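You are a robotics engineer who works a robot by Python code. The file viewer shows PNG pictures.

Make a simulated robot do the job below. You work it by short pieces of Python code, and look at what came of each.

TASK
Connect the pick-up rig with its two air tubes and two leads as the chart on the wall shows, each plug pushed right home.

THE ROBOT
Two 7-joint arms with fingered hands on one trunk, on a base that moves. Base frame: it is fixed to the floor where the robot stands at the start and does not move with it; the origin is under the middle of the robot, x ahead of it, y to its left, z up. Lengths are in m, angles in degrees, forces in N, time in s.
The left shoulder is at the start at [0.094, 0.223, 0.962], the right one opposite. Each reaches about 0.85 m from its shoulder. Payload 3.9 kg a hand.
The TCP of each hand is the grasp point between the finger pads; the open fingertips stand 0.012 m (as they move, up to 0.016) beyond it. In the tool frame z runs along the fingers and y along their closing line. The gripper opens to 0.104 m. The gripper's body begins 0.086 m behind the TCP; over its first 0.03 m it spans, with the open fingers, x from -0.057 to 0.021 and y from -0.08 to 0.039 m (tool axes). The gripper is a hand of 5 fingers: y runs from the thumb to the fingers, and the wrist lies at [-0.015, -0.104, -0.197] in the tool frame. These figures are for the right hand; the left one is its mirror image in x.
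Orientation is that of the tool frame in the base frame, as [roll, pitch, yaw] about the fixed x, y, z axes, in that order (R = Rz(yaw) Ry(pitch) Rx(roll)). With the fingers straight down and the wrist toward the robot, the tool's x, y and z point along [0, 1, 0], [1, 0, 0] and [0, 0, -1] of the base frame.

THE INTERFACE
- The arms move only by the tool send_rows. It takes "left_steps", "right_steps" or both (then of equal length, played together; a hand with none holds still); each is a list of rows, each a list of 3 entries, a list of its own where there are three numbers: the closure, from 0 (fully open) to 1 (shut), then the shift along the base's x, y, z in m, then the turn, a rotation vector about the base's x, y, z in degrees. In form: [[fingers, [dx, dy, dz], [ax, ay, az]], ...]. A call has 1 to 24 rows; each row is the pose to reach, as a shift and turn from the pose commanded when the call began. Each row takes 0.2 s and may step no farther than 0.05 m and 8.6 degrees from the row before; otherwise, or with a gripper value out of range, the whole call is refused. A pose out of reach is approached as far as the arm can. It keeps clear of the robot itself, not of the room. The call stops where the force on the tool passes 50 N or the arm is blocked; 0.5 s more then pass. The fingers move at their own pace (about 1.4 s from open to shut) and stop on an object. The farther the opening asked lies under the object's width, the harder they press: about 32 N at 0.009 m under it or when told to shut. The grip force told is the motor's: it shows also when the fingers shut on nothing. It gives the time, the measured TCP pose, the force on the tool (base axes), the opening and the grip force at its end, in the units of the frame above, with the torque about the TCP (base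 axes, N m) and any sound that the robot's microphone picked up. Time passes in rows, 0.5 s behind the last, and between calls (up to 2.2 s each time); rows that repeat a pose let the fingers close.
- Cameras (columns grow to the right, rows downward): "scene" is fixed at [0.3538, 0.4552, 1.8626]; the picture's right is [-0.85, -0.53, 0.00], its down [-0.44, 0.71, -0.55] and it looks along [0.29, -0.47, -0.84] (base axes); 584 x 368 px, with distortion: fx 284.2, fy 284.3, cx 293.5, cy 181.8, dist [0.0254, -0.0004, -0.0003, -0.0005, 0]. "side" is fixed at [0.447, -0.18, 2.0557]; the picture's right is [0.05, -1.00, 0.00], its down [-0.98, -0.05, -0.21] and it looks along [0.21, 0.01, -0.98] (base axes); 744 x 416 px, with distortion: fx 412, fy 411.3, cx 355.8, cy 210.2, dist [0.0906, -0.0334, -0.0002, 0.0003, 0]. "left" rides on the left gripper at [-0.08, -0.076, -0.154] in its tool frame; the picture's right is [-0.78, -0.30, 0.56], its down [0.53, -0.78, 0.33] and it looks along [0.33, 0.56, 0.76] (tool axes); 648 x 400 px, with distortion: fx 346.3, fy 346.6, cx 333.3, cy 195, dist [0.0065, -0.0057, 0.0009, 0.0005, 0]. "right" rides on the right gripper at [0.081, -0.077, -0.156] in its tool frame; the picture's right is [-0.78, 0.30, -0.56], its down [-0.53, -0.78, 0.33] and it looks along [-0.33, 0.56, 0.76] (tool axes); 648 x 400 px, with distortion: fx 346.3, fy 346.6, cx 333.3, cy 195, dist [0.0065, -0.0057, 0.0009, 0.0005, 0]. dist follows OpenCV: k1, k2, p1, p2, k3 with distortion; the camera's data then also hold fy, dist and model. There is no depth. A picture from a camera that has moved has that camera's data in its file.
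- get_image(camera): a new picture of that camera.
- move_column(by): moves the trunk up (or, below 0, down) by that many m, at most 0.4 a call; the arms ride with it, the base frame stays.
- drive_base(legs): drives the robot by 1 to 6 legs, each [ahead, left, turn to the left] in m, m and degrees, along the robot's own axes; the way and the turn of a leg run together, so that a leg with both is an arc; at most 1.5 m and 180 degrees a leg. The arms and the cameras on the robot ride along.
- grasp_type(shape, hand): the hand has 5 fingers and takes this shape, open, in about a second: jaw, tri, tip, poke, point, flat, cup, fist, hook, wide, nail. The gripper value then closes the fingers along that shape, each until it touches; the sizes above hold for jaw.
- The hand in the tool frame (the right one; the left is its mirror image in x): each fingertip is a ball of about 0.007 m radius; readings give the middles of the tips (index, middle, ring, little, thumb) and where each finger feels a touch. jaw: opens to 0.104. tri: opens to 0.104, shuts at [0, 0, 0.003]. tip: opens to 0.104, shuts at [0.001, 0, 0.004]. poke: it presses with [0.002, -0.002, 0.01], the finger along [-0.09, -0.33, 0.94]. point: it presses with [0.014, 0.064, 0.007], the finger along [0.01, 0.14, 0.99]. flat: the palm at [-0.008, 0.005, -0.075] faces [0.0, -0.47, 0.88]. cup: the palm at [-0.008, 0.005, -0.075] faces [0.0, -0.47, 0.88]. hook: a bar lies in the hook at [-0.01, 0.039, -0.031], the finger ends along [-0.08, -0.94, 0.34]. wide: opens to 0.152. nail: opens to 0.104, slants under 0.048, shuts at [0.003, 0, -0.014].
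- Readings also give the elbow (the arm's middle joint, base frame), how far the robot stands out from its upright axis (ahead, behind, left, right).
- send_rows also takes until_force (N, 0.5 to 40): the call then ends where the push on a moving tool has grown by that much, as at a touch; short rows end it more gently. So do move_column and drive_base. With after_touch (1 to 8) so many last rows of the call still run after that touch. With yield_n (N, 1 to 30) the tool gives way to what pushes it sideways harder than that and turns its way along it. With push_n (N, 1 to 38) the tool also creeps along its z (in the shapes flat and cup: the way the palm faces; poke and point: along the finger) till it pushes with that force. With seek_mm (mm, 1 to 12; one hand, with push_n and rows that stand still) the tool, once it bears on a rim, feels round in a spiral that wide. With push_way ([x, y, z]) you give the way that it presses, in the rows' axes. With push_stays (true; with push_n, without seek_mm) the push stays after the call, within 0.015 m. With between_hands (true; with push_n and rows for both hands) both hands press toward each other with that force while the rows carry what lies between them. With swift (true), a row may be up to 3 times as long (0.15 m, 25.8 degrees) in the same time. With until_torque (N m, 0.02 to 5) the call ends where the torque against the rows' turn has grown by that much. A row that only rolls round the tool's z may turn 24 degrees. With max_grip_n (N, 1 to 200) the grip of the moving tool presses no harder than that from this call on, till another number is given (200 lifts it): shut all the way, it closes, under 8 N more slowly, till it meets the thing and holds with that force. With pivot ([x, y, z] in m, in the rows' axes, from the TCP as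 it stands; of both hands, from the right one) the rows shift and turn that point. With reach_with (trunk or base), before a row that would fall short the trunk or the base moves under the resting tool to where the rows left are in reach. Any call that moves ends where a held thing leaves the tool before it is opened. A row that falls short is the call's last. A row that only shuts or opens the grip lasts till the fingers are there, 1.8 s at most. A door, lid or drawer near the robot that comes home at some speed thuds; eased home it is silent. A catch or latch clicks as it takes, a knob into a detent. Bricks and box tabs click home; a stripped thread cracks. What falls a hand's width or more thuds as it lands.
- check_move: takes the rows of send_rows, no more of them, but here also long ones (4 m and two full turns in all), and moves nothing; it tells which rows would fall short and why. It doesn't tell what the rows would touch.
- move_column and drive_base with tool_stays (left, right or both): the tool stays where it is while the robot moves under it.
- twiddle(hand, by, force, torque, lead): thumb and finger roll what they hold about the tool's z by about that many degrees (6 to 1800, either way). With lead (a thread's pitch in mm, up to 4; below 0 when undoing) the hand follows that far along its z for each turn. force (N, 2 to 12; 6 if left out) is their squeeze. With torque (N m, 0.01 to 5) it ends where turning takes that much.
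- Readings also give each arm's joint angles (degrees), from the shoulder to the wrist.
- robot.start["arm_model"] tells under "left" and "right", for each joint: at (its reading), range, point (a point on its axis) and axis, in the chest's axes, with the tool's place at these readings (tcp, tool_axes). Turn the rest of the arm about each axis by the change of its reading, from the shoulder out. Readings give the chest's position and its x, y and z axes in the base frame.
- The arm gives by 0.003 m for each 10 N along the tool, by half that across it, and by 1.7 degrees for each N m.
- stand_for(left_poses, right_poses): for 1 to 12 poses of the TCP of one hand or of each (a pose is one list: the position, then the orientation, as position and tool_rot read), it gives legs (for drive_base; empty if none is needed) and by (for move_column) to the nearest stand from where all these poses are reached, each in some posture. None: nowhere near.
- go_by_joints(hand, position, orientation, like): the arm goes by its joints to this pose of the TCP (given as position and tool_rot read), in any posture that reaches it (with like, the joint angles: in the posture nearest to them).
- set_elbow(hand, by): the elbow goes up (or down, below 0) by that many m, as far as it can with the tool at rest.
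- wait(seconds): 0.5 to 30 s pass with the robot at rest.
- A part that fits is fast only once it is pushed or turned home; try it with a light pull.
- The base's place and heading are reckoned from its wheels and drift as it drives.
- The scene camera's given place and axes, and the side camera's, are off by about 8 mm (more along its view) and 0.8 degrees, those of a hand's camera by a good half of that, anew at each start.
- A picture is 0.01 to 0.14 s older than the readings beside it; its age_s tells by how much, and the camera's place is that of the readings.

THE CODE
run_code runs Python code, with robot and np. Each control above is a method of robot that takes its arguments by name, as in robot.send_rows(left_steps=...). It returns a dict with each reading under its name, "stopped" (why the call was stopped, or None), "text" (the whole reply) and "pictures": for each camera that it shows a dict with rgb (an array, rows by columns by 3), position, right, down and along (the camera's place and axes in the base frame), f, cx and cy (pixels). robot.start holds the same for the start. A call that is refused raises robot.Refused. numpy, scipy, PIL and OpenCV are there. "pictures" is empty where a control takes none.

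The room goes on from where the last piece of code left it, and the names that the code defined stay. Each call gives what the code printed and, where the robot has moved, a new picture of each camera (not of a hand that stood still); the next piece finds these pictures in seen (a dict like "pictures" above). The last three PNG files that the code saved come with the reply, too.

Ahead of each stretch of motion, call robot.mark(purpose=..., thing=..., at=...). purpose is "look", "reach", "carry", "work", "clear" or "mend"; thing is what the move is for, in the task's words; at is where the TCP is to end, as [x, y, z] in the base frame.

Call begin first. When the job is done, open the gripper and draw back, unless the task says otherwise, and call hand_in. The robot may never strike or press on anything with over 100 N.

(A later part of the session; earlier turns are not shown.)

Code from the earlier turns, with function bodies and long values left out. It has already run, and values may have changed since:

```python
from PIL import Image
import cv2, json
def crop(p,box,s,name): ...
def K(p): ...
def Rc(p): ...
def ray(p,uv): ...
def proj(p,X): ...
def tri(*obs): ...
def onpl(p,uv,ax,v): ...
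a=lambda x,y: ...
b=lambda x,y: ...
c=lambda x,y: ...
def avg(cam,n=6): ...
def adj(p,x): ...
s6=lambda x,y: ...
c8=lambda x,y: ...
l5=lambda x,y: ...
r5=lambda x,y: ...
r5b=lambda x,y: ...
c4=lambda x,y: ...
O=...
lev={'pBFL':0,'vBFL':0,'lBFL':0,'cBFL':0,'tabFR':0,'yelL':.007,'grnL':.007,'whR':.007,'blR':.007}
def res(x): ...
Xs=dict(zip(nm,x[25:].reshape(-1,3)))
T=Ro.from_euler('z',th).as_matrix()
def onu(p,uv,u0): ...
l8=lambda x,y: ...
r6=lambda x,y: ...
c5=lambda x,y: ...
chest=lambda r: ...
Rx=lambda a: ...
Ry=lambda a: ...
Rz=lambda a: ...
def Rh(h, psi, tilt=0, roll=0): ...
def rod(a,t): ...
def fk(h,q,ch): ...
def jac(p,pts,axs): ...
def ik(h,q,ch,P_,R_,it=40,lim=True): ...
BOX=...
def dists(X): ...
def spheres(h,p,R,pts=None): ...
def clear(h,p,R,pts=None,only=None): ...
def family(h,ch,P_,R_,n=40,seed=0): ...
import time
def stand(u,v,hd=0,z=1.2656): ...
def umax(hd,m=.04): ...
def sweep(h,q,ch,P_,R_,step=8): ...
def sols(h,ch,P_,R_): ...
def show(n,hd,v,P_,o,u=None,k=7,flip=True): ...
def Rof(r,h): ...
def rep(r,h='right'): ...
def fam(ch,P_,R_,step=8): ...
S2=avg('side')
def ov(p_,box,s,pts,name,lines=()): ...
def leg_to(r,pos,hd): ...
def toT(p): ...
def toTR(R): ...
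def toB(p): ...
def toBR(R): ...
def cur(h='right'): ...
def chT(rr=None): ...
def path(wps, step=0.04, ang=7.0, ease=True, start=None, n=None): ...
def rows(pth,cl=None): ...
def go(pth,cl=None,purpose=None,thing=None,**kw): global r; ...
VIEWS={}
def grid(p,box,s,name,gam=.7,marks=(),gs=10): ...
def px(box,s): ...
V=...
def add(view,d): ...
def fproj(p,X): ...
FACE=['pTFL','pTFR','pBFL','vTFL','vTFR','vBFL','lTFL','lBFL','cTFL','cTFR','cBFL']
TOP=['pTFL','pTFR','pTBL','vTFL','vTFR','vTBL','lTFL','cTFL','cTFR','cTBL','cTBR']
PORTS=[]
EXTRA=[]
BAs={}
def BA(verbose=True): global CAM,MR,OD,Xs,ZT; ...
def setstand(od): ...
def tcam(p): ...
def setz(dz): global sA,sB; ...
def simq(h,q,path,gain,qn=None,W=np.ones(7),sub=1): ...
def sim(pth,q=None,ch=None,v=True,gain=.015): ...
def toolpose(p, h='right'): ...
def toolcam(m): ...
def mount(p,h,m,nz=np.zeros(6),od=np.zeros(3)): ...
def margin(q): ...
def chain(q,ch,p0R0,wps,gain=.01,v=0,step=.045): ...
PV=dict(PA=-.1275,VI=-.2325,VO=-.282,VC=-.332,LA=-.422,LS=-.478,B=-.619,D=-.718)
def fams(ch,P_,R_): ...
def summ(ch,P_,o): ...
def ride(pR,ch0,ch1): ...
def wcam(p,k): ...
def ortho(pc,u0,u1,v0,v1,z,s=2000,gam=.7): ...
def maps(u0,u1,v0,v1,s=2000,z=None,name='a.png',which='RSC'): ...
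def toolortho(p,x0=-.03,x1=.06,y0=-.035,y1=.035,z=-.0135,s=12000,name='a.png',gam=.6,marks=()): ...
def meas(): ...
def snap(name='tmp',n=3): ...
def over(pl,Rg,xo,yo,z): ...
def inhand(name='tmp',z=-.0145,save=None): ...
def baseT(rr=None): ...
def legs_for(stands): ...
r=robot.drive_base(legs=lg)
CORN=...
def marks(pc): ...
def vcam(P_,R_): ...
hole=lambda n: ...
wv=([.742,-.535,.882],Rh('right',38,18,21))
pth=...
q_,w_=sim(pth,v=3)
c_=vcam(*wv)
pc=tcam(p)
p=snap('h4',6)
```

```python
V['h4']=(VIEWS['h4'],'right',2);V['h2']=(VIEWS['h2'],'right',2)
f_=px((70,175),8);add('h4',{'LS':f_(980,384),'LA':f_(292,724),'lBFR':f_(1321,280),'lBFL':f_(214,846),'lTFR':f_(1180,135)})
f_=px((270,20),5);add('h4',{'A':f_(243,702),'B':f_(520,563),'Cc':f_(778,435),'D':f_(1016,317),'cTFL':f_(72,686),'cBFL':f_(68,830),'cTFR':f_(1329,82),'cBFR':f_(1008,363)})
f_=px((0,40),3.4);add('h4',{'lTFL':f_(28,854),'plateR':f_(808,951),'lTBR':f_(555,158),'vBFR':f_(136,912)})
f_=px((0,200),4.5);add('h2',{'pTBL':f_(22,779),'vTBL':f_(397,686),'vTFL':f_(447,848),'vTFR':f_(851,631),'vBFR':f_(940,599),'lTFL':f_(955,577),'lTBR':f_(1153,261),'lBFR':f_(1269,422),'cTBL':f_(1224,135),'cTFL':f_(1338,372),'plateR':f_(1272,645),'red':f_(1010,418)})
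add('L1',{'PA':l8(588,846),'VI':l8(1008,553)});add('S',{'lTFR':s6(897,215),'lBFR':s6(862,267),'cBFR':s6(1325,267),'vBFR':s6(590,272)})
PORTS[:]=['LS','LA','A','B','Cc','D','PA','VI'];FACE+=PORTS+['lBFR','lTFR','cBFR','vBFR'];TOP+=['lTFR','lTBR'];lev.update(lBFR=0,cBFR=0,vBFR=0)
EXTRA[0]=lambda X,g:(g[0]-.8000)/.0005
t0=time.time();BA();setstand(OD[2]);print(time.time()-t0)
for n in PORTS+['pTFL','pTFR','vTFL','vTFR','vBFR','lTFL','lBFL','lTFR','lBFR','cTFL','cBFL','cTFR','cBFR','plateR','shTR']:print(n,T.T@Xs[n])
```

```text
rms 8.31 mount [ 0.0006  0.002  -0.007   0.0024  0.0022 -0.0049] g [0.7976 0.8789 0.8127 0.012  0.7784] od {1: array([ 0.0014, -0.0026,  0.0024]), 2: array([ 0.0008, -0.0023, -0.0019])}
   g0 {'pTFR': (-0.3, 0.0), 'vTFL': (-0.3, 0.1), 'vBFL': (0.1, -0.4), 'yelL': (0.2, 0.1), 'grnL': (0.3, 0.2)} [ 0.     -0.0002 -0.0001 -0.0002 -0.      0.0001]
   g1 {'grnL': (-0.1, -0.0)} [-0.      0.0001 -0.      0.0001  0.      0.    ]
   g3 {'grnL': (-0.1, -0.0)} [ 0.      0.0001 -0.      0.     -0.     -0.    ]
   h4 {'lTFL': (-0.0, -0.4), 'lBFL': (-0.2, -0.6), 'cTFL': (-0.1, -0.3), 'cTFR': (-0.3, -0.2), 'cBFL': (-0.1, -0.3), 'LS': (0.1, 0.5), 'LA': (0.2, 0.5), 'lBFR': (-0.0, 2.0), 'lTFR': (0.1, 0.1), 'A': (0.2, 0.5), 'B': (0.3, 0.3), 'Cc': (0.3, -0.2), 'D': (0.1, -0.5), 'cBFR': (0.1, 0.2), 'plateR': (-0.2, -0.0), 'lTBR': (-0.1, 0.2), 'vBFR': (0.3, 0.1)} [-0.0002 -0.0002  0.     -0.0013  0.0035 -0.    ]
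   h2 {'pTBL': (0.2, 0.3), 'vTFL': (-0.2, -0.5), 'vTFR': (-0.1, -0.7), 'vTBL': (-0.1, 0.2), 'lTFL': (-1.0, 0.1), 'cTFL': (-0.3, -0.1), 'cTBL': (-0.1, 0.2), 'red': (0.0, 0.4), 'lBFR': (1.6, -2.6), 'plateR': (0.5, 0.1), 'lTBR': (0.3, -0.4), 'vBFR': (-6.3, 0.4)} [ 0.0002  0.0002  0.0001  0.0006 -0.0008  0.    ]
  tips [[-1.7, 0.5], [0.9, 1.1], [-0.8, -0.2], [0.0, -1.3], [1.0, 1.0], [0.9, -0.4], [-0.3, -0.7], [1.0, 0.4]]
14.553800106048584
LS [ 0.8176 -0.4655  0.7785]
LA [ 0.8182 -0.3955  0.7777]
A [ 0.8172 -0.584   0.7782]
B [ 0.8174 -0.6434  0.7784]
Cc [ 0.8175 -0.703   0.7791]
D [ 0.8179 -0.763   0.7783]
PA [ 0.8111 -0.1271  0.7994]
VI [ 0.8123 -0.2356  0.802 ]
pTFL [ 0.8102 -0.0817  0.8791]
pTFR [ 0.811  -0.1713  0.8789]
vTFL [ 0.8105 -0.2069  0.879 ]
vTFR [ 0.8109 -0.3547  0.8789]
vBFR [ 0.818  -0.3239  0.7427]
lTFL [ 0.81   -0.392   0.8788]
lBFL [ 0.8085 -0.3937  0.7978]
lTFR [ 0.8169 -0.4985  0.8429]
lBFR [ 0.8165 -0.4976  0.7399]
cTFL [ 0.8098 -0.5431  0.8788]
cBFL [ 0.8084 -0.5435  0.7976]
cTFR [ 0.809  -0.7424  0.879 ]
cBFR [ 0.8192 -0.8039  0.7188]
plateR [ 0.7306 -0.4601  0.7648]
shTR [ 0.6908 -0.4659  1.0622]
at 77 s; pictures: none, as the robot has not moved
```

```python
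ini=dict(LS=(.81,-.478,.833),LA=(.81,-.422,.833),A=(.81,-.569,.833),B=(.81,-.619,.833),Cc=(.81,-.669,.833),D=(.81,-.719,.833),PA=(.81,-.127,.834),VI=(.81,-.232,.834),vBFR=(.81,-.357,.8),lTFR=(.81,-.507,.881),lBFR=(.81,-.507,.8),cBFR=(.81,-.744,.8),plateR=(.725,-.465,.81),lTBR=(.885,-.507,.881))
for k in list(BAs):
    if k.startswith('X') or k.startswith('nz'):del BAs[k]
for n,v in ini.items():Xs[n]=T@np.array(v)
BAs['g']=np.array([.8,.8814,.81,.001,.833]);BAs['od2']=np.array([.001,-.004,0.])
BA();setstand(OD[2])
for n in PORTS+['pTFL','pTFR','vTFL','vTFR','vBFR','lTFL','lBFL','lTFR','lBFR','cTFL','cBFL','cTFR','cBFR','plateR','shTR']:print(n,T.T@Xs[n])
```

```text
rms 0.49 mount [ 0.0003  0.0021 -0.0071  0.0023  0.0032 -0.0051] g [ 0.7998  0.8811  0.8088 -0.0021  0.8324] od {1: array([ 0.    , -0.0045, -0.0007]), 2: array([ 0.0002, -0.0021,  0.0001])}
   g0 {'pTFR': (-0.1, 0.1), 'vTFL': (-0.0, 0.1), 'vBFL': (0.1, -0.2), 'yelL': (0.1, -0.0), 'grnL': (0.1, 0.3)} [-0.0001 -0.0002 -0.     -0.0005  0.0002  0.    ]
   g1 {'grnL': (-0.1, -0.0)} [-0.      0.0001 -0.      0.0001  0.      0.    ]
   g3 {'grnL': (-0.0, -0.1)} [ 0.0001  0.0001  0.      0.     -0.     -0.    ]
   h4 {'lTFL': (0.1, 0.1), 'lBFL': (-0.1, -0.3), 'cTFL': (0.2, 0.1), 'cTFR': (0.2, 0.2), 'cBFL': (0.1, 0.0), 'LS': (-0.1, -0.1), 'LA': (-0.0, -0.1), 'lBFR': (-0.0, 0.0), 'lTFR': (-0.1, -0.1), 'A': (-0.1, -0.1), 'B': (-0.0, -0.0), 'Cc': (-0.0, -0.0), 'D': (-0.0, -0.0), 'cBFR': (0.0, -0.2), 'plateR': (-0.0, 0.2), 'lTBR': (-0.1, 0.1), 'vBFR': (0.1, 0.0)} [ 0.     -0.0002  0.     -0.0004 -0.0003 -0.0004]
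   h2 {'pTBL': (0.1, 0.2), 'vTFL': (-0.2, -0.2), 'vTFR': (0.2, 0.1), 'vTBL': (-0.1, 0.1), 'lTFL': (-0.7, -0.1), 'cTFL': (-0.4, 0.1), 'cTBL': (-0.1, 0.1), 'red': (0.2, 0.2), 'lBFR': (0.0, 0.5), 'plateR': (0.1, -0.5), 'lTBR': (0.3, -0.5), 'vBFR': (-0.1, 0.2)} [-0.      0.0002  0.      0.0008  0.0001  0.0004]
  tips [[-2.0, 0.5], [0.7, 1.1], [-1.0, -0.2], [-0.2, -1.3], [0.8, 1.0], [0.6, -0.4], [-0.5, -0.7], [0.8, 0.4]]
LS [ 0.8082 -0.4739  0.8324]
LA [ 0.8084 -0.4167  0.8324]
A [ 0.8081 -0.571   0.8324]
B [ 0.8081 -0.6196  0.8324]
Cc [ 0.808  -0.6686  0.8324]
D [ 0.8079 -0.7173  0.8324]
PA [ 0.8093 -0.1276  0.8324]
VI [ 0.8091 -0.2324  0.8324]
pTFL [ 0.8093 -0.0827  0.8811]
pTFR [ 0.8092 -0.1717  0.8811]
vTFL [ 0.8088 -0.2074  0.881 ]
vTFR [ 0.8088 -0.3551  0.8812]
vBFR [ 0.8088 -0.3557  0.8   ]
lTFL [ 0.8091 -0.393   0.8813]
lBFL [ 0.8082 -0.3941  0.7999]
lTFR [ 0.8082 -0.5006  0.881 ]
lBFR [ 0.8086 -0.5008  0.7997]
cTFL [ 0.809  -0.5427  0.8813]
cBFL [ 0.8082 -0.5431  0.7999]
cTFR [ 0.8085 -0.74    0.8812]
cBFR [ 0.8074 -0.7384  0.7994]
plateR [ 0.732  -0.4618  0.7758]
shTR [ 0.691  -0.4664  1.0623]
at 77 s; pictures: none, as the robot has not moved
```

```python
for n in PORTS: FACE.remove(n)
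O['plateR']={}
vv=lambda X:(T.T@X)[1];uu=lambda X:(T.T@X)[0]
SINGLE=list(PORTS)
import inspect
FACE0=list(FACE)
def ufa(X,g): return (X-T@np.array([.8175,-.3,0]))@(T@Rz(np.degrees(g[3])))[:,0]-(g[2]-.8175)
for n in PORTS: O[n].setdefault('dummy',None)
EXTRA[1:]=[(lambda X,g,n=n:(ufa(X[n],g)-ufa(X['LS'],g))/.0002) for n in PORTS[1:]]+[lambda X,g:(ufa(X['LS'],g)+.0005)/.001,
 lambda X,g:((vv(X['LA'])+vv(X['LS']))/2-(vv(X['lTFL'])+vv(X['lBFL'])+vv(X['lTFR'])+vv(X['lBFR']))/4)/.0004,
 lambda X,g:((vv(X['A'])+vv(X['D']))/2-(vv(X['cTFL'])+vv(X['cBFL'])+vv(X['cTFR'])+vv(X['cBFR']))/4)/.0004,
 lambda X,g:(vv(X['PA'])-(vv(X['pTFL'])+vv(X['pTFR']))/2)/.0005]
BA(False);setstand(OD[2]);print(BAs['g'],MR,OD)
for n in PORTS+['lTFL','lBFL','lTFR','lBFR','cTFL','cBFL','cTFR','cBFR']:print(n,T.T@Xs[n])
# plug model: distances along the axis from the body's front face
def plugpts(c,pitch,yaw,nose=.0092,rn=.003,rb=.0068,L=.0258):
    a_=Rz(yaw)@Ry(pitch)@np.array([1,0,0.]);e1=np.cross([0,0,1.],a_);e1/=np.linalg.norm(e1);e2=np.cross(a_,e1);t=np.linspace(0,2*np.pi,48)[:,None]
    ring=lambda s,rr:c+a_*s+rr*(np.cos(t)*e1+np.sin(t)*e2)
    return [ring(nose,rn*.7),ring(nose-.0012,rn),ring(0,rn),ring(0,rb),ring(-L,rb),ring(-L,.0043),ring(-L-.0092,.003)],a_
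def drawplug(p,c,pitch,yaw,box=(280,215,380,295),s=11,**kw):
    im=np.array(Image.fromarray((255*(p['rgb']/255.)**.6).astype(np.uint8)).crop(box).resize(((box[2]-box[0])*s,(box[3]-box[1])*s),Image.BICUBIC));tc=toolcam(MR)
    for rg_ in plugpts(np.array(c),pitch,yaw,**kw)[0]:
        for uv in fproj(tc,rg_):cv2.circle(im,tuple(((uv+.5-box[:2])*s).round().astype(int).tolist()),1,(255,0,0),-1)
    return im
Image.fromarray(drawplug(VIEWS['n9'],[.0175,.0005,-.0137],0,0)).save('a.png')
Image.fromarray(drawplug(VIEWS['h4'],[.0212,-.0012,-.0165],9,-2)).save('b.png')
```

```text
[ 0.7998  0.8814  0.8086 -0.002   0.8381] [ 0.0004  0.0021 -0.0072  0.0024  0.0031 -0.0047] {1: array([ 0.    , -0.0047, -0.0004]), 2: array([-0.    , -0.0022, -0.0003])}
LS [ 0.8069 -0.475   0.8381]
LA [ 0.807  -0.419   0.8382]
A [ 0.8067 -0.5697  0.8381]
B [ 0.8066 -0.6172  0.8381]
Cc [ 0.8065 -0.665   0.8381]
D [ 0.8064 -0.7125  0.8382]
PA [ 0.8076 -0.1269  0.8381]
VI [ 0.8074 -0.2302  0.8381]
lTFL [ 0.8089 -0.3931  0.8814]
lBFL [ 0.808  -0.3941  0.7998]
lTFR [ 0.8079 -0.5007  0.8812]
lBFR [ 0.8084 -0.5008  0.7997]
cTFL [ 0.8087 -0.5427  0.8816]
cBFL [ 0.808  -0.5432  0.7999]
cTFR [ 0.8081 -0.7399  0.8814]
cBFR [ 0.8071 -0.7386  0.7993]
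at 77 s; pictures: a.png, b.png
```

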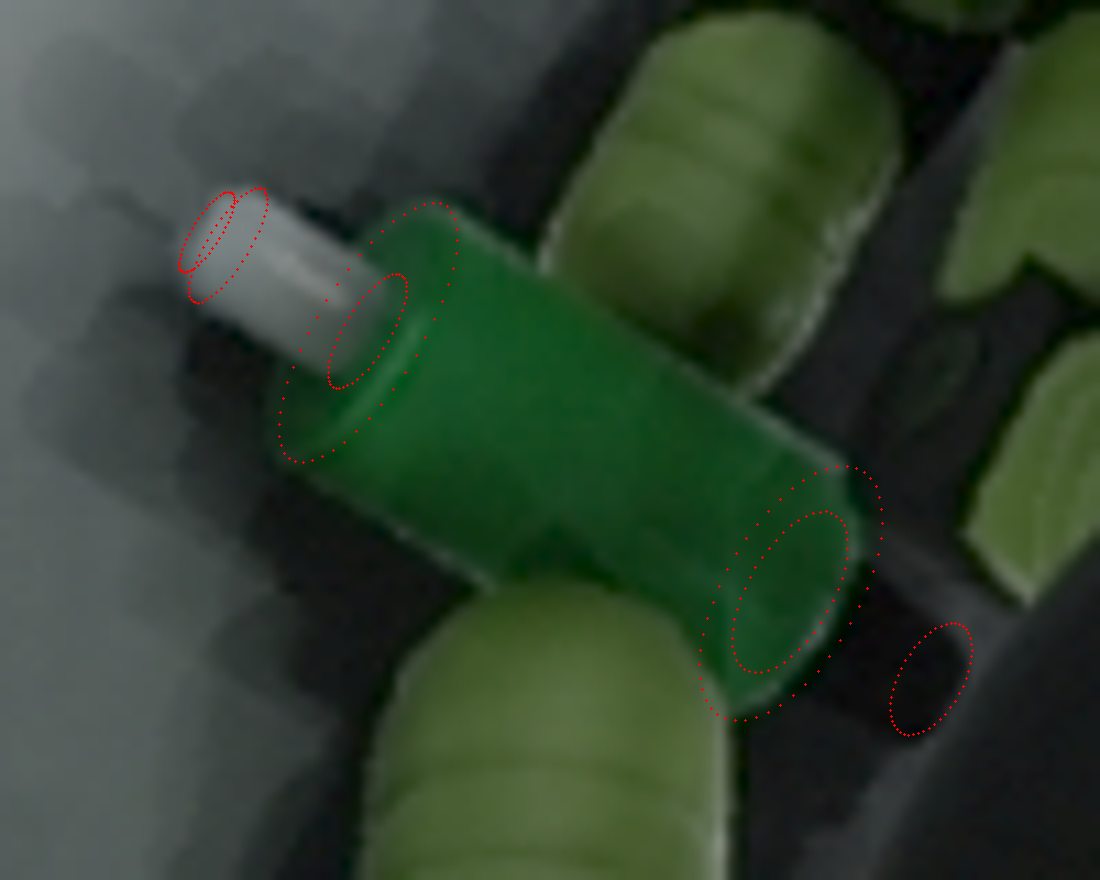

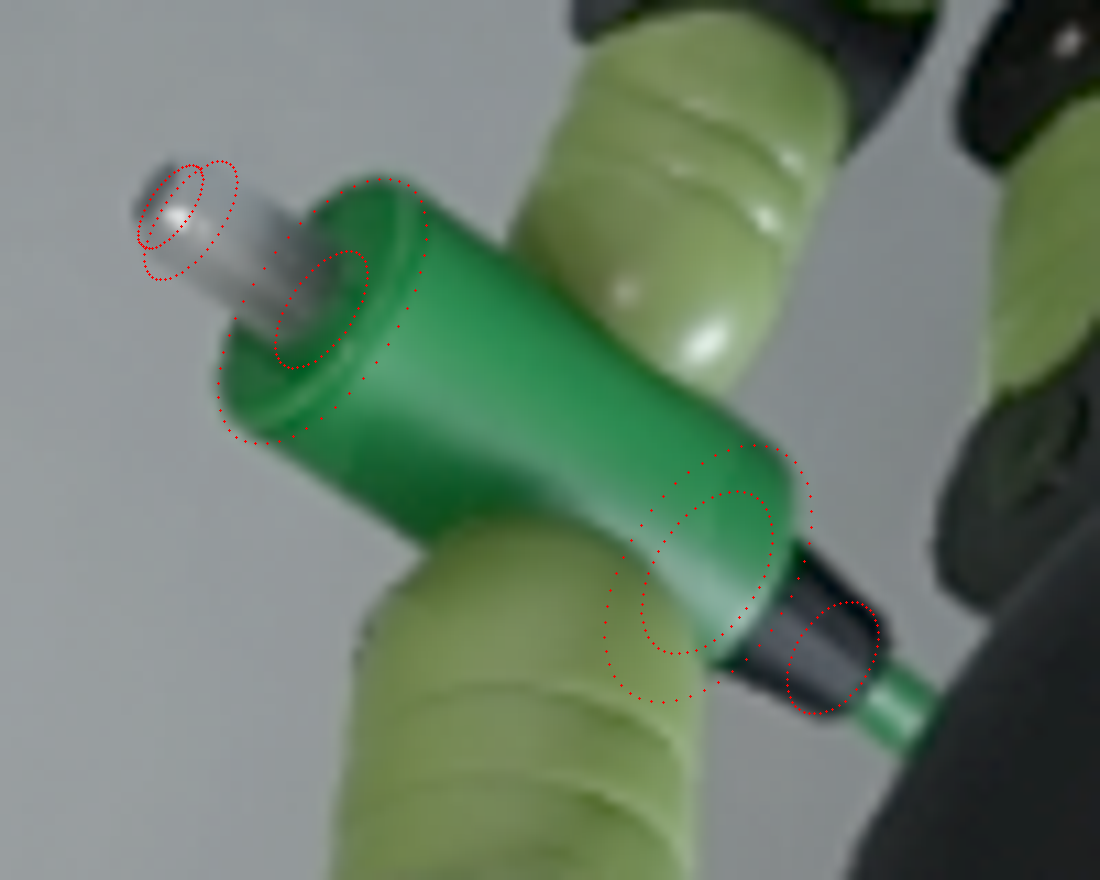

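```python
UF=.8078;ZP=.8368
PV.update(LS=-.4748,LA=-.4185,B=-.618,D=-.7138,PA=-.1271,VI=-.231)
for k in('pump','valve','lifter','ctl'):BOX[k][0][0]=UF
BOX['lifter'][0][1]=-.501;BOX['ctl'][0][1]=-.74
PL=dict(c=np.array([.0212,-.0012,-.0165]),pitch=9.,yaw=-2.,nose=.0093)
def plugaxis(): return Rz(PL['yaw'])@Ry(PL['pitch'])@np.array([1,0,0.])
def nosetip(): return PL['c']+plugaxis()*PL['nose']
def Rins(up,roll):
    # hand attitude that points the plug along +u, nose raised by up degrees
    Rp=Rz(PL['yaw'])@Ry(PL['pitch']);return Ry(-up)@Rh('right',0,0,roll)@Rp.T
def at_port(n,gap,R_,dv=0,dz=0): return np.array([UF-gap,PV[n]+dv,ZP+dz])-R_@nosetip()
Ri=Rins(3,22);print(Ri@plugaxis())
pre=at_port('LS',.008,Ri)
pth=path([(pre+[-.006,-.018,.012],Rins(8,22)),(pre,Ri)],step=.018,ang=6);sim(pth+[(at_port('LS',-.009,Ri),Ri)],v=2)
go(pth,None,'carry','green lead')
_=inhand('i1');p=VIEWS['i1'];pc=tcam(p)
tp,tR=meas();print('nose',tp+tR@nosetip())
CORN+=['lTFR','lBFR','lTBR']
grid(p,(100,60,460,400),3.5,'a.png',marks=marks(pc)+[fproj(pc,hole('LS'))[0]])
Image.fromarray(drawplug(p,PL['c'],PL['pitch'],PL['yaw'],s=8)).save('b.png')
```

```text
[ 0.9986 -0.      0.0523]
0 [ 0.744 -0.532  0.878] [  57.   69.  -91.  127. -141.   78.  -24.] [ 0.64 -0.83  1.19] (0.033, 'wrist', 'sheet') (0.033, 'wrist', 'sheet') 
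2 [ 0.749 -0.522  0.865] [  57.   63.  -89.  121. -133.   83.  -20.] [ 0.65 -0.81  1.18] (0.003, 'wrist', 'sheet') (0.003, 'wrist', 'sheet') 
4 [ 0.755 -0.507  0.851] [  57.   57.  -87.  113. -125.   87.  -15.] [ 0.67 -0.78  1.16] (-0.012, 'wrist', 'sheet') (-0.012, 'wrist', 'sheet') 
6 [ 0.762 -0.489  0.835] [  57.   51.  -85.  104. -118.   90.  -11.] [ 0.68 -0.75  1.14] (0.011, 'wrist', 'sheet') (0.011, 'wrist', 'sheet') 
8 [ 0.768 -0.47   0.823] [  57.   46.  -85.   96. -113.   90.  -16.] [ 0.69 -0.72  1.14] (0.017, 'hand', 'lifter') (0.035, 'fore', 'sheet') 
9 [ 0.785 -0.47   0.823] [  58.   45.  -85.   92. -113.   90.  -19.] [ 0.69 -0.72  1.14] (0.005, 'hand', 'lifter') (0.048, 'fore', 'sheet') 
t 78.9 stopped None | pos [0.7949, -0.4166, 0.8253] T [ 0.7663 -0.4671  0.8253] rot [-158.4, 6.2, 5.6] F [-0.6, 0.2, -0.2] w 0.0075 12.8 q [58.9, 46.3, -87.4, 96.8, -112.2, 89.6, -15.2] el [0.7398, -0.678, 1.1438] chest [0.3149, -0.3947, 1.2659]
    right_touch : [[0.0056, 0.0057, -0.0127], None, None, None, [0.005, -0.0075, -0.0147]]
    right joints allow a turn about the tool's z of : [220.0, -80.0]
   now [ 0.7661 -0.4692  0.8253] aim [ 0.7676 -0.4704  0.8229] elbow [ 0.69 -0.72  1.14] (0.034, 'fore', 'sheet')
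nose [ 0.7985 -0.4734  0.8386]
at 79 s; pictures: scene, right, side, a.png, b.png
```

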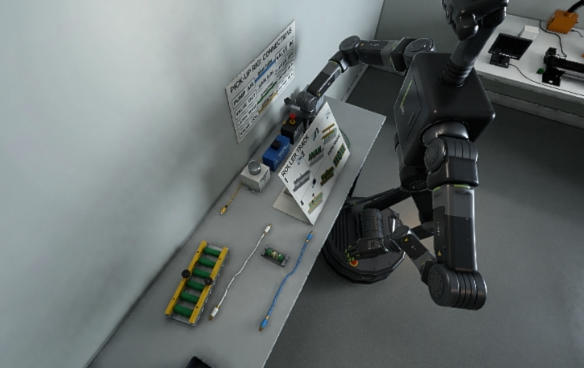

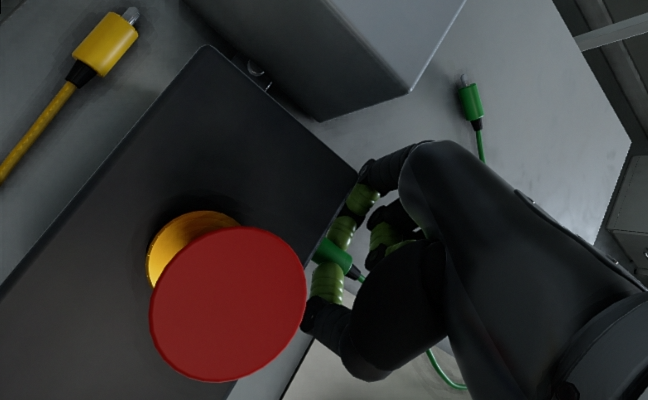

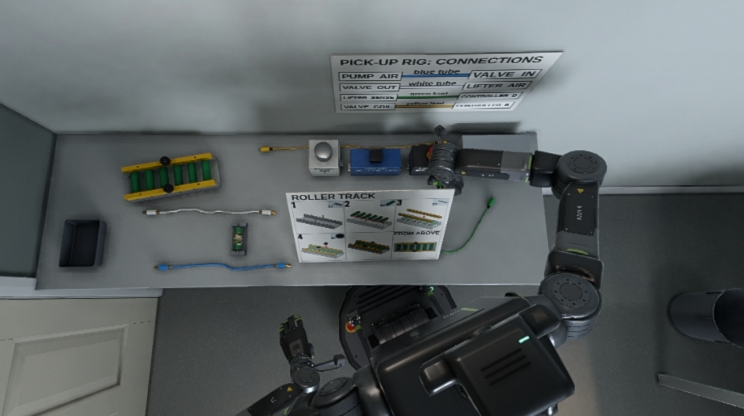

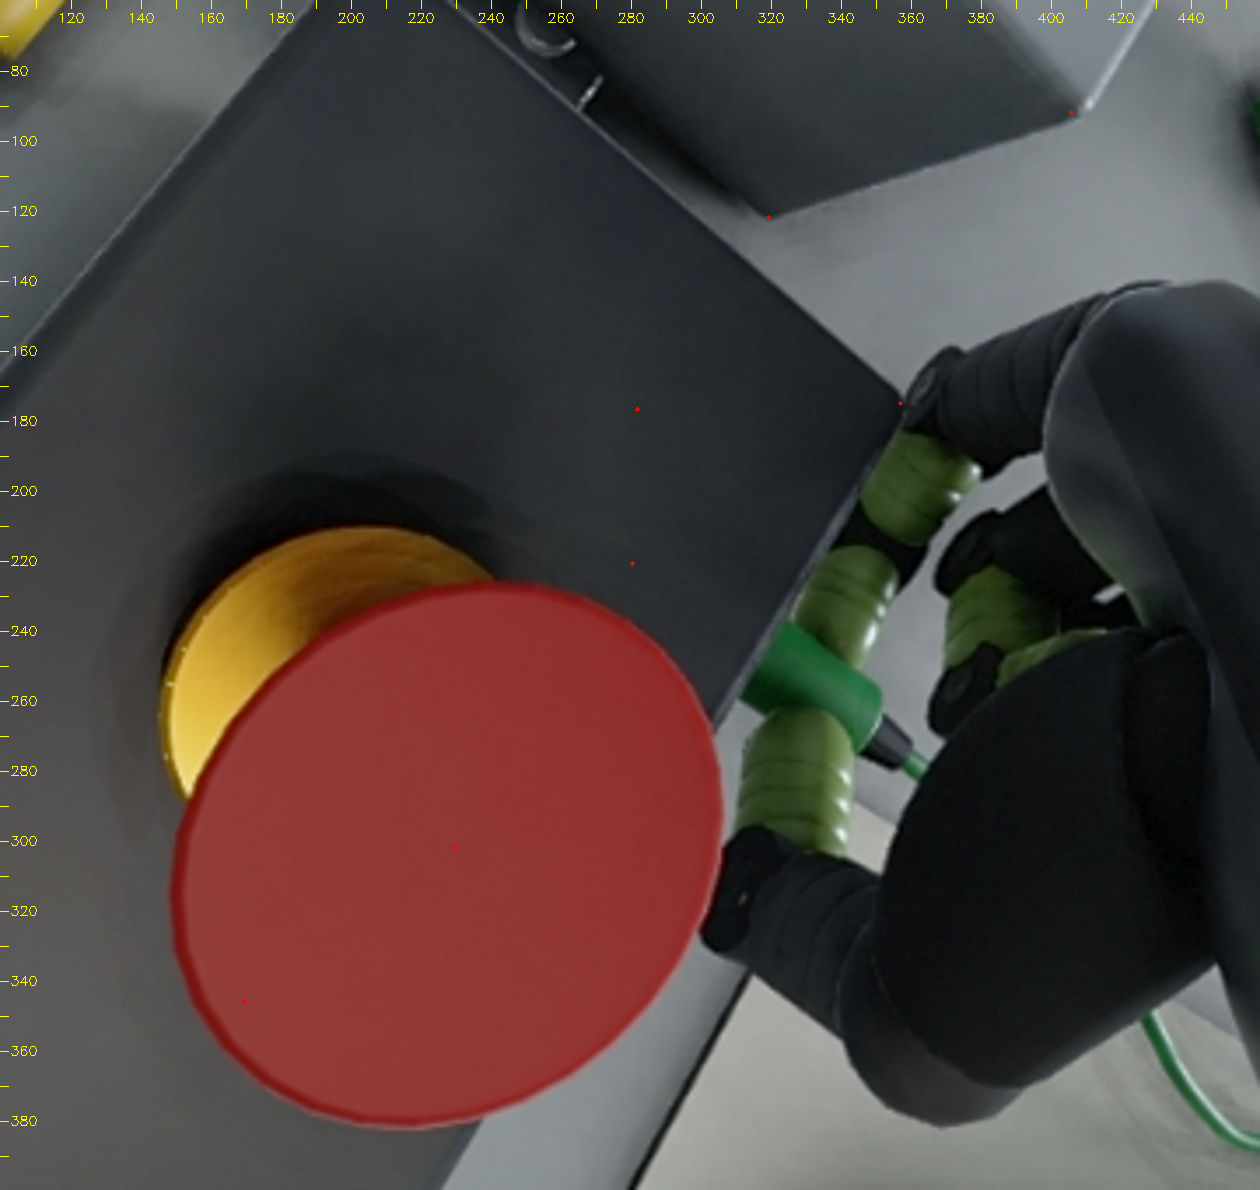

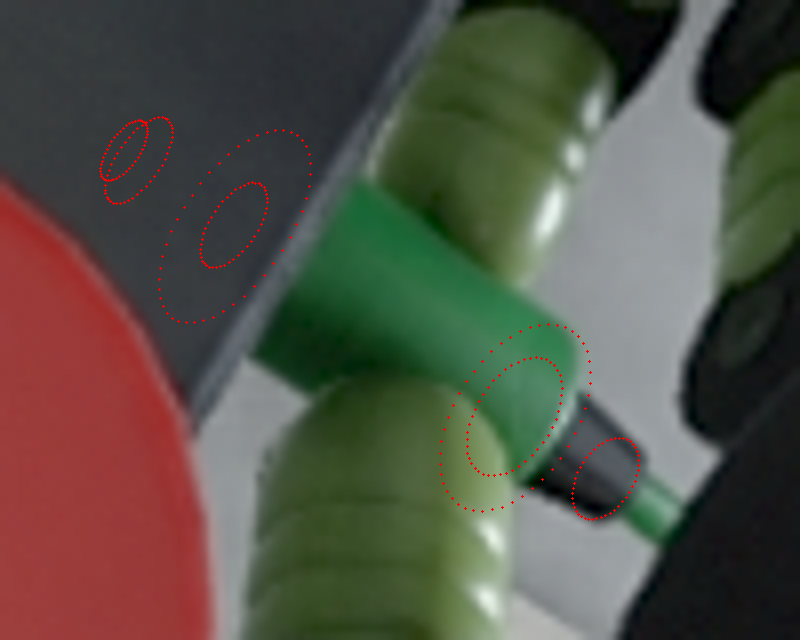

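```python
def moved(box=(285,215,450,268)):
    A=cv2.cvtColor(S2['rgb'],cv2.COLOR_RGB2GRAY).astype(np.float32)[box[1]:box[3],box[0]:box[2]];B=cv2.cvtColor(avg('side',2)['rgb'],cv2.COLOR_RGB2GRAY).astype(np.float32)[box[1]:box[3],box[0]:box[2]]
    return np.round(cv2.phaseCorrelate(A,B,cv2.createHanningWindow(A.shape[::-1],cv2.CV_32F))[0],2)
print('sheet shift px',moved())
go0=go
def go(pth,cl=None,purpose=None,thing=None,lim=.004,**kw):
    q=np.array(r['right_joint angles'],float);ch=chT();w=(9,);ms=0
    for p_,R_ in pth:
        q=simq('right',q,[(ch,p_,R_)],.01);p,R,pts,_=fk('right',q,ch);w=min(w,clear('right',p,R,pts,only=('fore','elbow','upper','wrist','cam')));ms=max(ms,np.linalg.norm(p-p_))
    if w[0]<lim or ms>.003: raise RuntimeError('not run: %s miss %.3f'%(w,ms))
    go0(pth,cl,purpose,thing,**kw)
def nose_now():
    tp,tR=meas();return tp+tR@nosetip()
n0=nose_now();tp,tR=cur();cor=np.array([0,PV['LS']-n0[1],ZP-n0[2]])
us=[.003,.0055]+list(np.arange(.007,.0205,.001))
go([(tp+cor+[u,0,0],tR) for u in us],None,'work','green lead into LIFTER SENSE',until_force=4)
snap('i2');print('nose',nose_now())
```

```text
sheet shift px [-0.15  0.04]
t 81.3 stopped stopped in row 9 (right hand): the force on the tool changed by as much as was asked; the commanded pose now lies on the row's line, as far along as the tool got | pos [0.8036, -0.4183, 0.8214] T [ 0.7749 -0.4693  0.8214] rot [-158.4, 6.0, 5.5] F [-1.6, 0.0, -0.2] w 0.0075 13.0 q [59.0, 45.9, -87.3, 94.7, -112.3, 89.0, -16.8] el [0.7414, -0.6724, 1.1436] chest [0.3146, -0.3947, 1.2659]
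    right_touch : [[0.0047, 0.0057, -0.0132], None, None, None, [0.0054, -0.0069, -0.0142]]
    right joints allow a turn about the tool's z of : [220.0, -210.0]
    stopped in row 9 (right hand) : the force on the tool changed by as much as was asked; the commanded pose now lies on the row's line, as far along as the tool got
   now [ 0.7747 -0.4715  0.8214] aim [ 0.7861 -0.4706  0.8235] elbow [ 0.69 -0.72  1.14] (0.04, 'fore', 'sheet')
nose [ 0.807  -0.4757  0.8351]
at 81 s; pictures: scene, right, side
```

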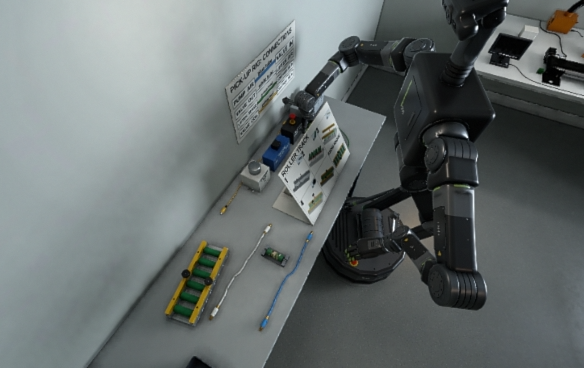

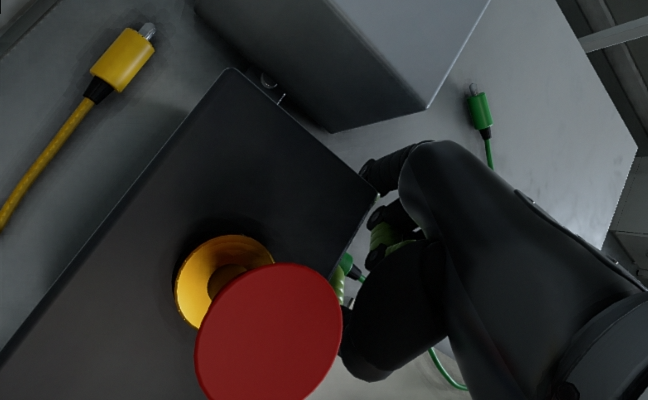

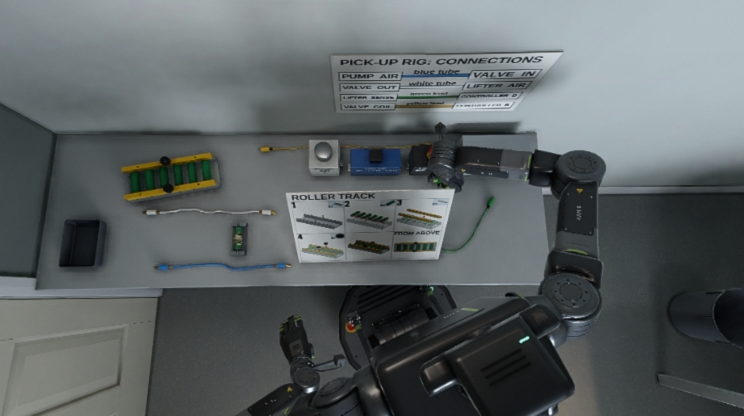

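```python
UW=[float(k) for k in toBR(np.eye(3))[:,0]]
tp,tR=cur();d_=np.array([0,.0009,.002])
go([(tp+d_*t,tR) for t in(.35,.7,1,1,1,1,1,1)],None,'work','green lead into LIFTER SENSE',push_n=4,push_way=UW,max_grip_n=20)
snap('i3');print('nose',nose_now(),r['right_ft_torque'])
```

```text
t 83.0 stopped None | pos [0.8057, -0.4172, 0.8241] T [ 0.7771 -0.4684  0.8241] rot [-158.3, 6.2, 5.6] F [-3.5, -1.5, -1.7] w 0.0063 20.4 q [59.3, 45.7, -87.2, 94.3, -112.0, 89.3, -17.0] el [0.7442, -0.6705, 1.1411] chest [0.3142, -0.394, 1.2661]
    left_mean force : [-0.11, -0.16, -0.18]
    right_mean force : [-3.06, -0.81, -0.62]
    right_touch : [[0.0043, 0.006, -0.0123], None, None, None, [0.0025, -0.0076, -0.0133]]
    right joints allow a turn about the tool's z of : [220.0, -210.0]
   now [ 0.7768 -0.4705  0.8241] aim [ 0.7747 -0.4706  0.8234] elbow [ 0.7  -0.72  1.14] (0.042, 'fore', 'sheet')
nose [ 0.8092 -0.4748  0.8376] [0.03, -0.02, -0.02]
at 83 s; pictures: scene, side
```

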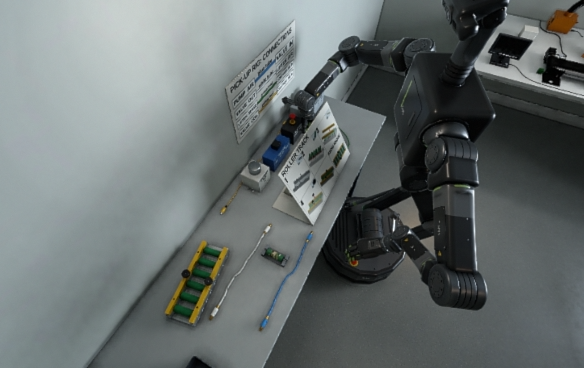

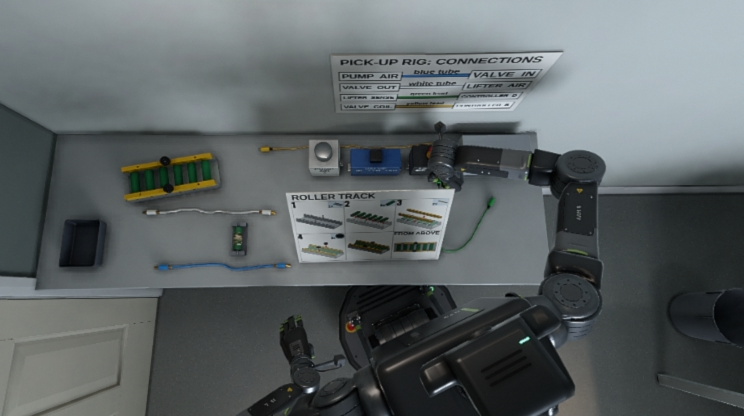

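```python
ia=drawplug(VIEWS['i3'],PL['c'],PL['pitch'],PL['yaw'],box=(310,225,390,295),s=8)
tp,tR=cur()
go([(tp,tR)]*3,None,'work','green lead into LIFTER SENSE',push_n=12,push_way=UW,seek_mm=4)
snap('i4');print('nose',nose_now(),r['right_ft_torque'])
Image.fromarray(np.hstack([ia,drawplug(VIEWS['i4'],PL['c'],PL['pitch'],PL['yaw'],box=(310,225,390,295),s=8)])).save('a.png')
```

```text
t 99.8 stopped None | pos [0.806, -0.4156, 0.819] T [ 0.7775 -0.4668  0.819 ] rot [-158.4, 5.7, 5.7] F [-5.4, -1.5, 0.0] w 0.0062 20.0 q [58.6, 45.3, -87.0, 93.7, -112.9, 88.8, -17.0] el [0.7419, -0.6653, 1.1387] chest [0.3144, -0.394, 1.2661]
    left_mean force : [-0.03, 0.01, -0.04]
    right_mean force : [-4.78, -0.61, 0.32]
    right_touch : [[0.0052, 0.005, -0.0104], None, None, None, [0.0041, -0.0073, -0.0121]]
    right joints allow a turn about the tool's z of : [220.0, -80.0]
    the right tool went since the first touch : [0.0008, 0.0011, -0.0052]
   now [ 0.7772 -0.4689  0.819 ] aim [ 0.7768 -0.4705  0.8241] elbow [ 0.69 -0.72  1.14] (0.041, 'fore', 'sheet')
nose [ 0.8098 -0.4735  0.833 ] [0.0, 0.0, -0.07]
at 100 s; pictures: scene, right, side, a.png
```

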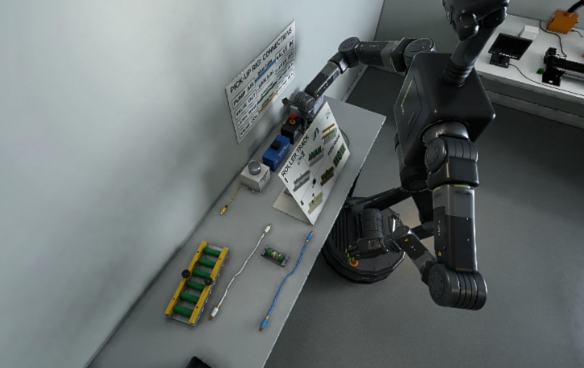

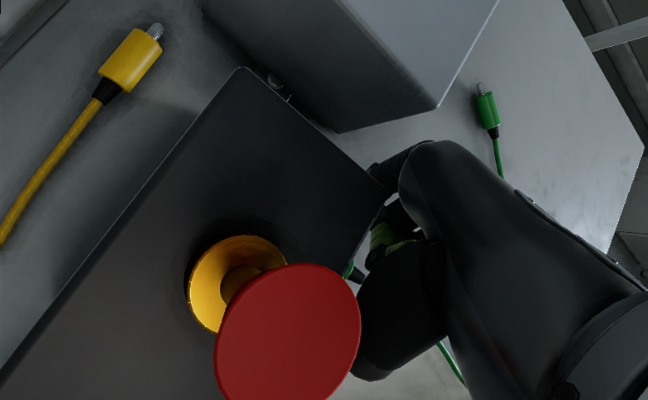

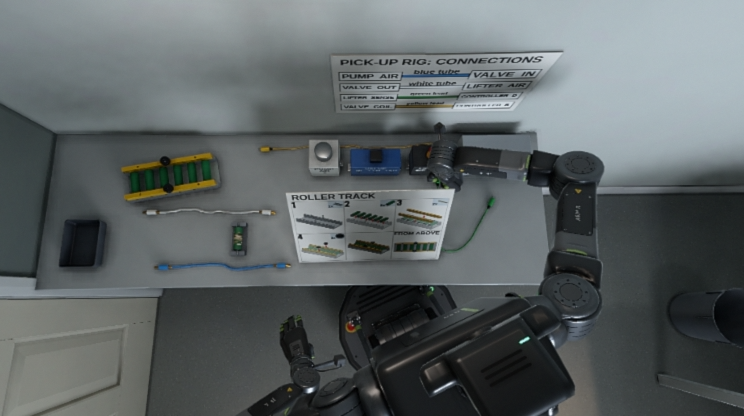

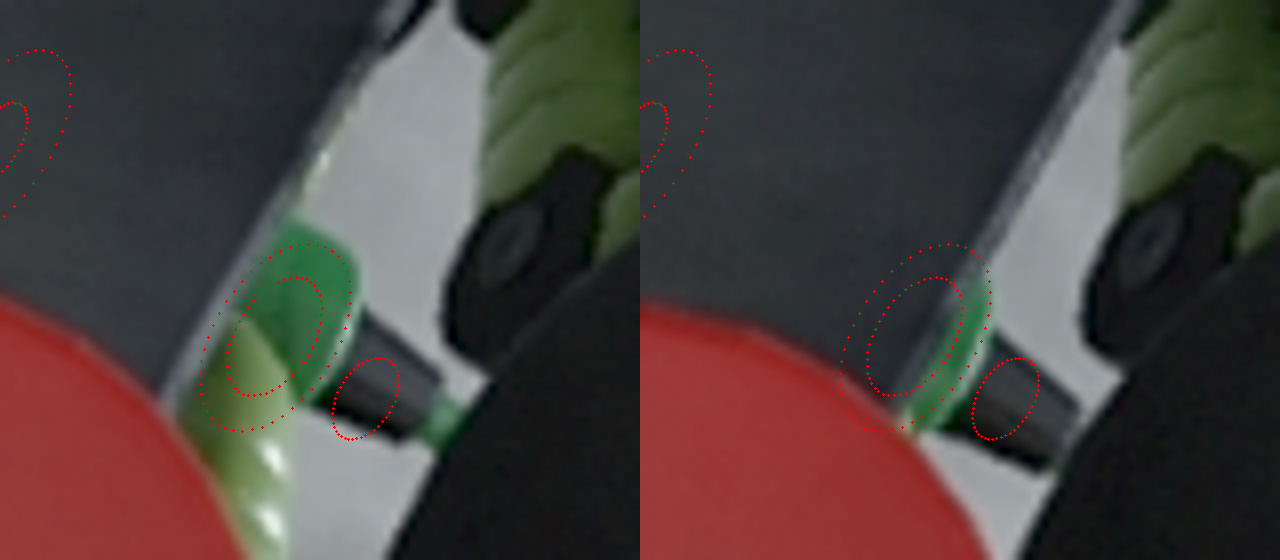

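```python
ch=chT();q0=np.array(r['right_joint angles']);tp,tR=cur();out=[]
rs=np.random.RandomState(0)
for k in range(400):
    P_=np.array([rs.uniform(.70,.77),rs.uniform(-.62,-.52),rs.uniform(.825,.86)]);o=(rs.uniform(10,65),rs.uniform(15,50),rs.uniform(-10,30));R_=Rh('right',*o)
    c_=vcam(P_,R_);d_=hole('LS')-c_['position'];uv=fproj(c_,hole('LS'))[0];g=np.degrees(np.arcsin(d_[0]/np.linalg.norm(d_)))
    if not(40<uv[0]<280 and 30<uv[1]<370) or g<28 or clear('right',P_,R_)[0]<.015:continue
    q,e=ik('right',q0,ch,P_,R_)
    if e<1e-3 and margin(q).min()>3:
        p,R,pts,_=fk('right',q,ch);cl_=clear('right',p,R,pts)
        if cl_[0]>.015:out.append((round(g),P_.round(3),np.round(o),uv.round(),q.round(),cl_,round(np.linalg.norm(d_),2)))
out.sort(key=lambda t:-t[0])
for o in out[:12]:print(o)
```

```text
(34, array([ 0.731, -0.586,  0.856]), array([62., 50.,  5.]), array([177., 228.]), array([ -42.,   22.,   16.,  123., -160.,   29., -104.]), (0.033, 'hand', 'table'), np.float64(0.29))
(29, array([ 0.743, -0.612,  0.856]), array([50., 49., 10.]), array([127., 292.]), array([ -36.,    9.,   23.,  125., -161.,   42., -107.]), (0.032, 'hand', 'table'), np.float64(0.29))
at 100 s; pictures: none, as the robot has not moved
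```

```python
tp,tR=cur()
pth=[(tp+[-u,0,z],tR) for u,z in[(.004,0),(.012,.001),(.021,.002),(.027,.003)]]
go(pth,None,'mend','green lead into LIFTER SENSE',max_grip_n=13)
p=snap('i5',5);print(r['right_fingertips'])
Image.fromarray(drawplug(p,PL['c'],PL['pitch'],PL['yaw'],s=11)).save('a.png')
pc=tcam(p);grid(p,(60,0,440,400),3,'b.png',marks=marks(pc)+[fproj(pc,hole('LS'))[0]])
```

```text
t 101.8 stopped None | pos [0.7811, -0.4178, 0.8226] T [ 0.7525 -0.4674  0.8226] rot [-158.4, 5.7, 5.7] F [-1.3, 0.0, 1.0] w 0.0055 13.3 q [57.6, 46.6, -87.3, 99.5, -113.7, 89.7, -12.5] el [0.7381, -0.6773, 1.1386] chest [0.3141, -0.395, 1.2657]
    right_touch : [[0.0027, 0.0049, -0.0121], None, None, None, [0.0033, -0.0076, -0.0118]]
    right joints allow a turn about the tool's z of : [360.0, -70.0]
   now [ 0.7523 -0.4695  0.8226] aim [ 0.7502 -0.4689  0.822 ] elbow [ 0.69 -0.73  1.14] (0.02, 'fore', 'sheet')
[[0.0046, 0.0097, -0.0132], [-0.0087, -0.003, -0.0574], [-0.0255, -0.0051, -0.0643], [-0.0371, -0.0051, -0.07], [0.0037, -0.0127, -0.0151]]
at 102 s; pictures: scene, right, side, a.png, b.png
```

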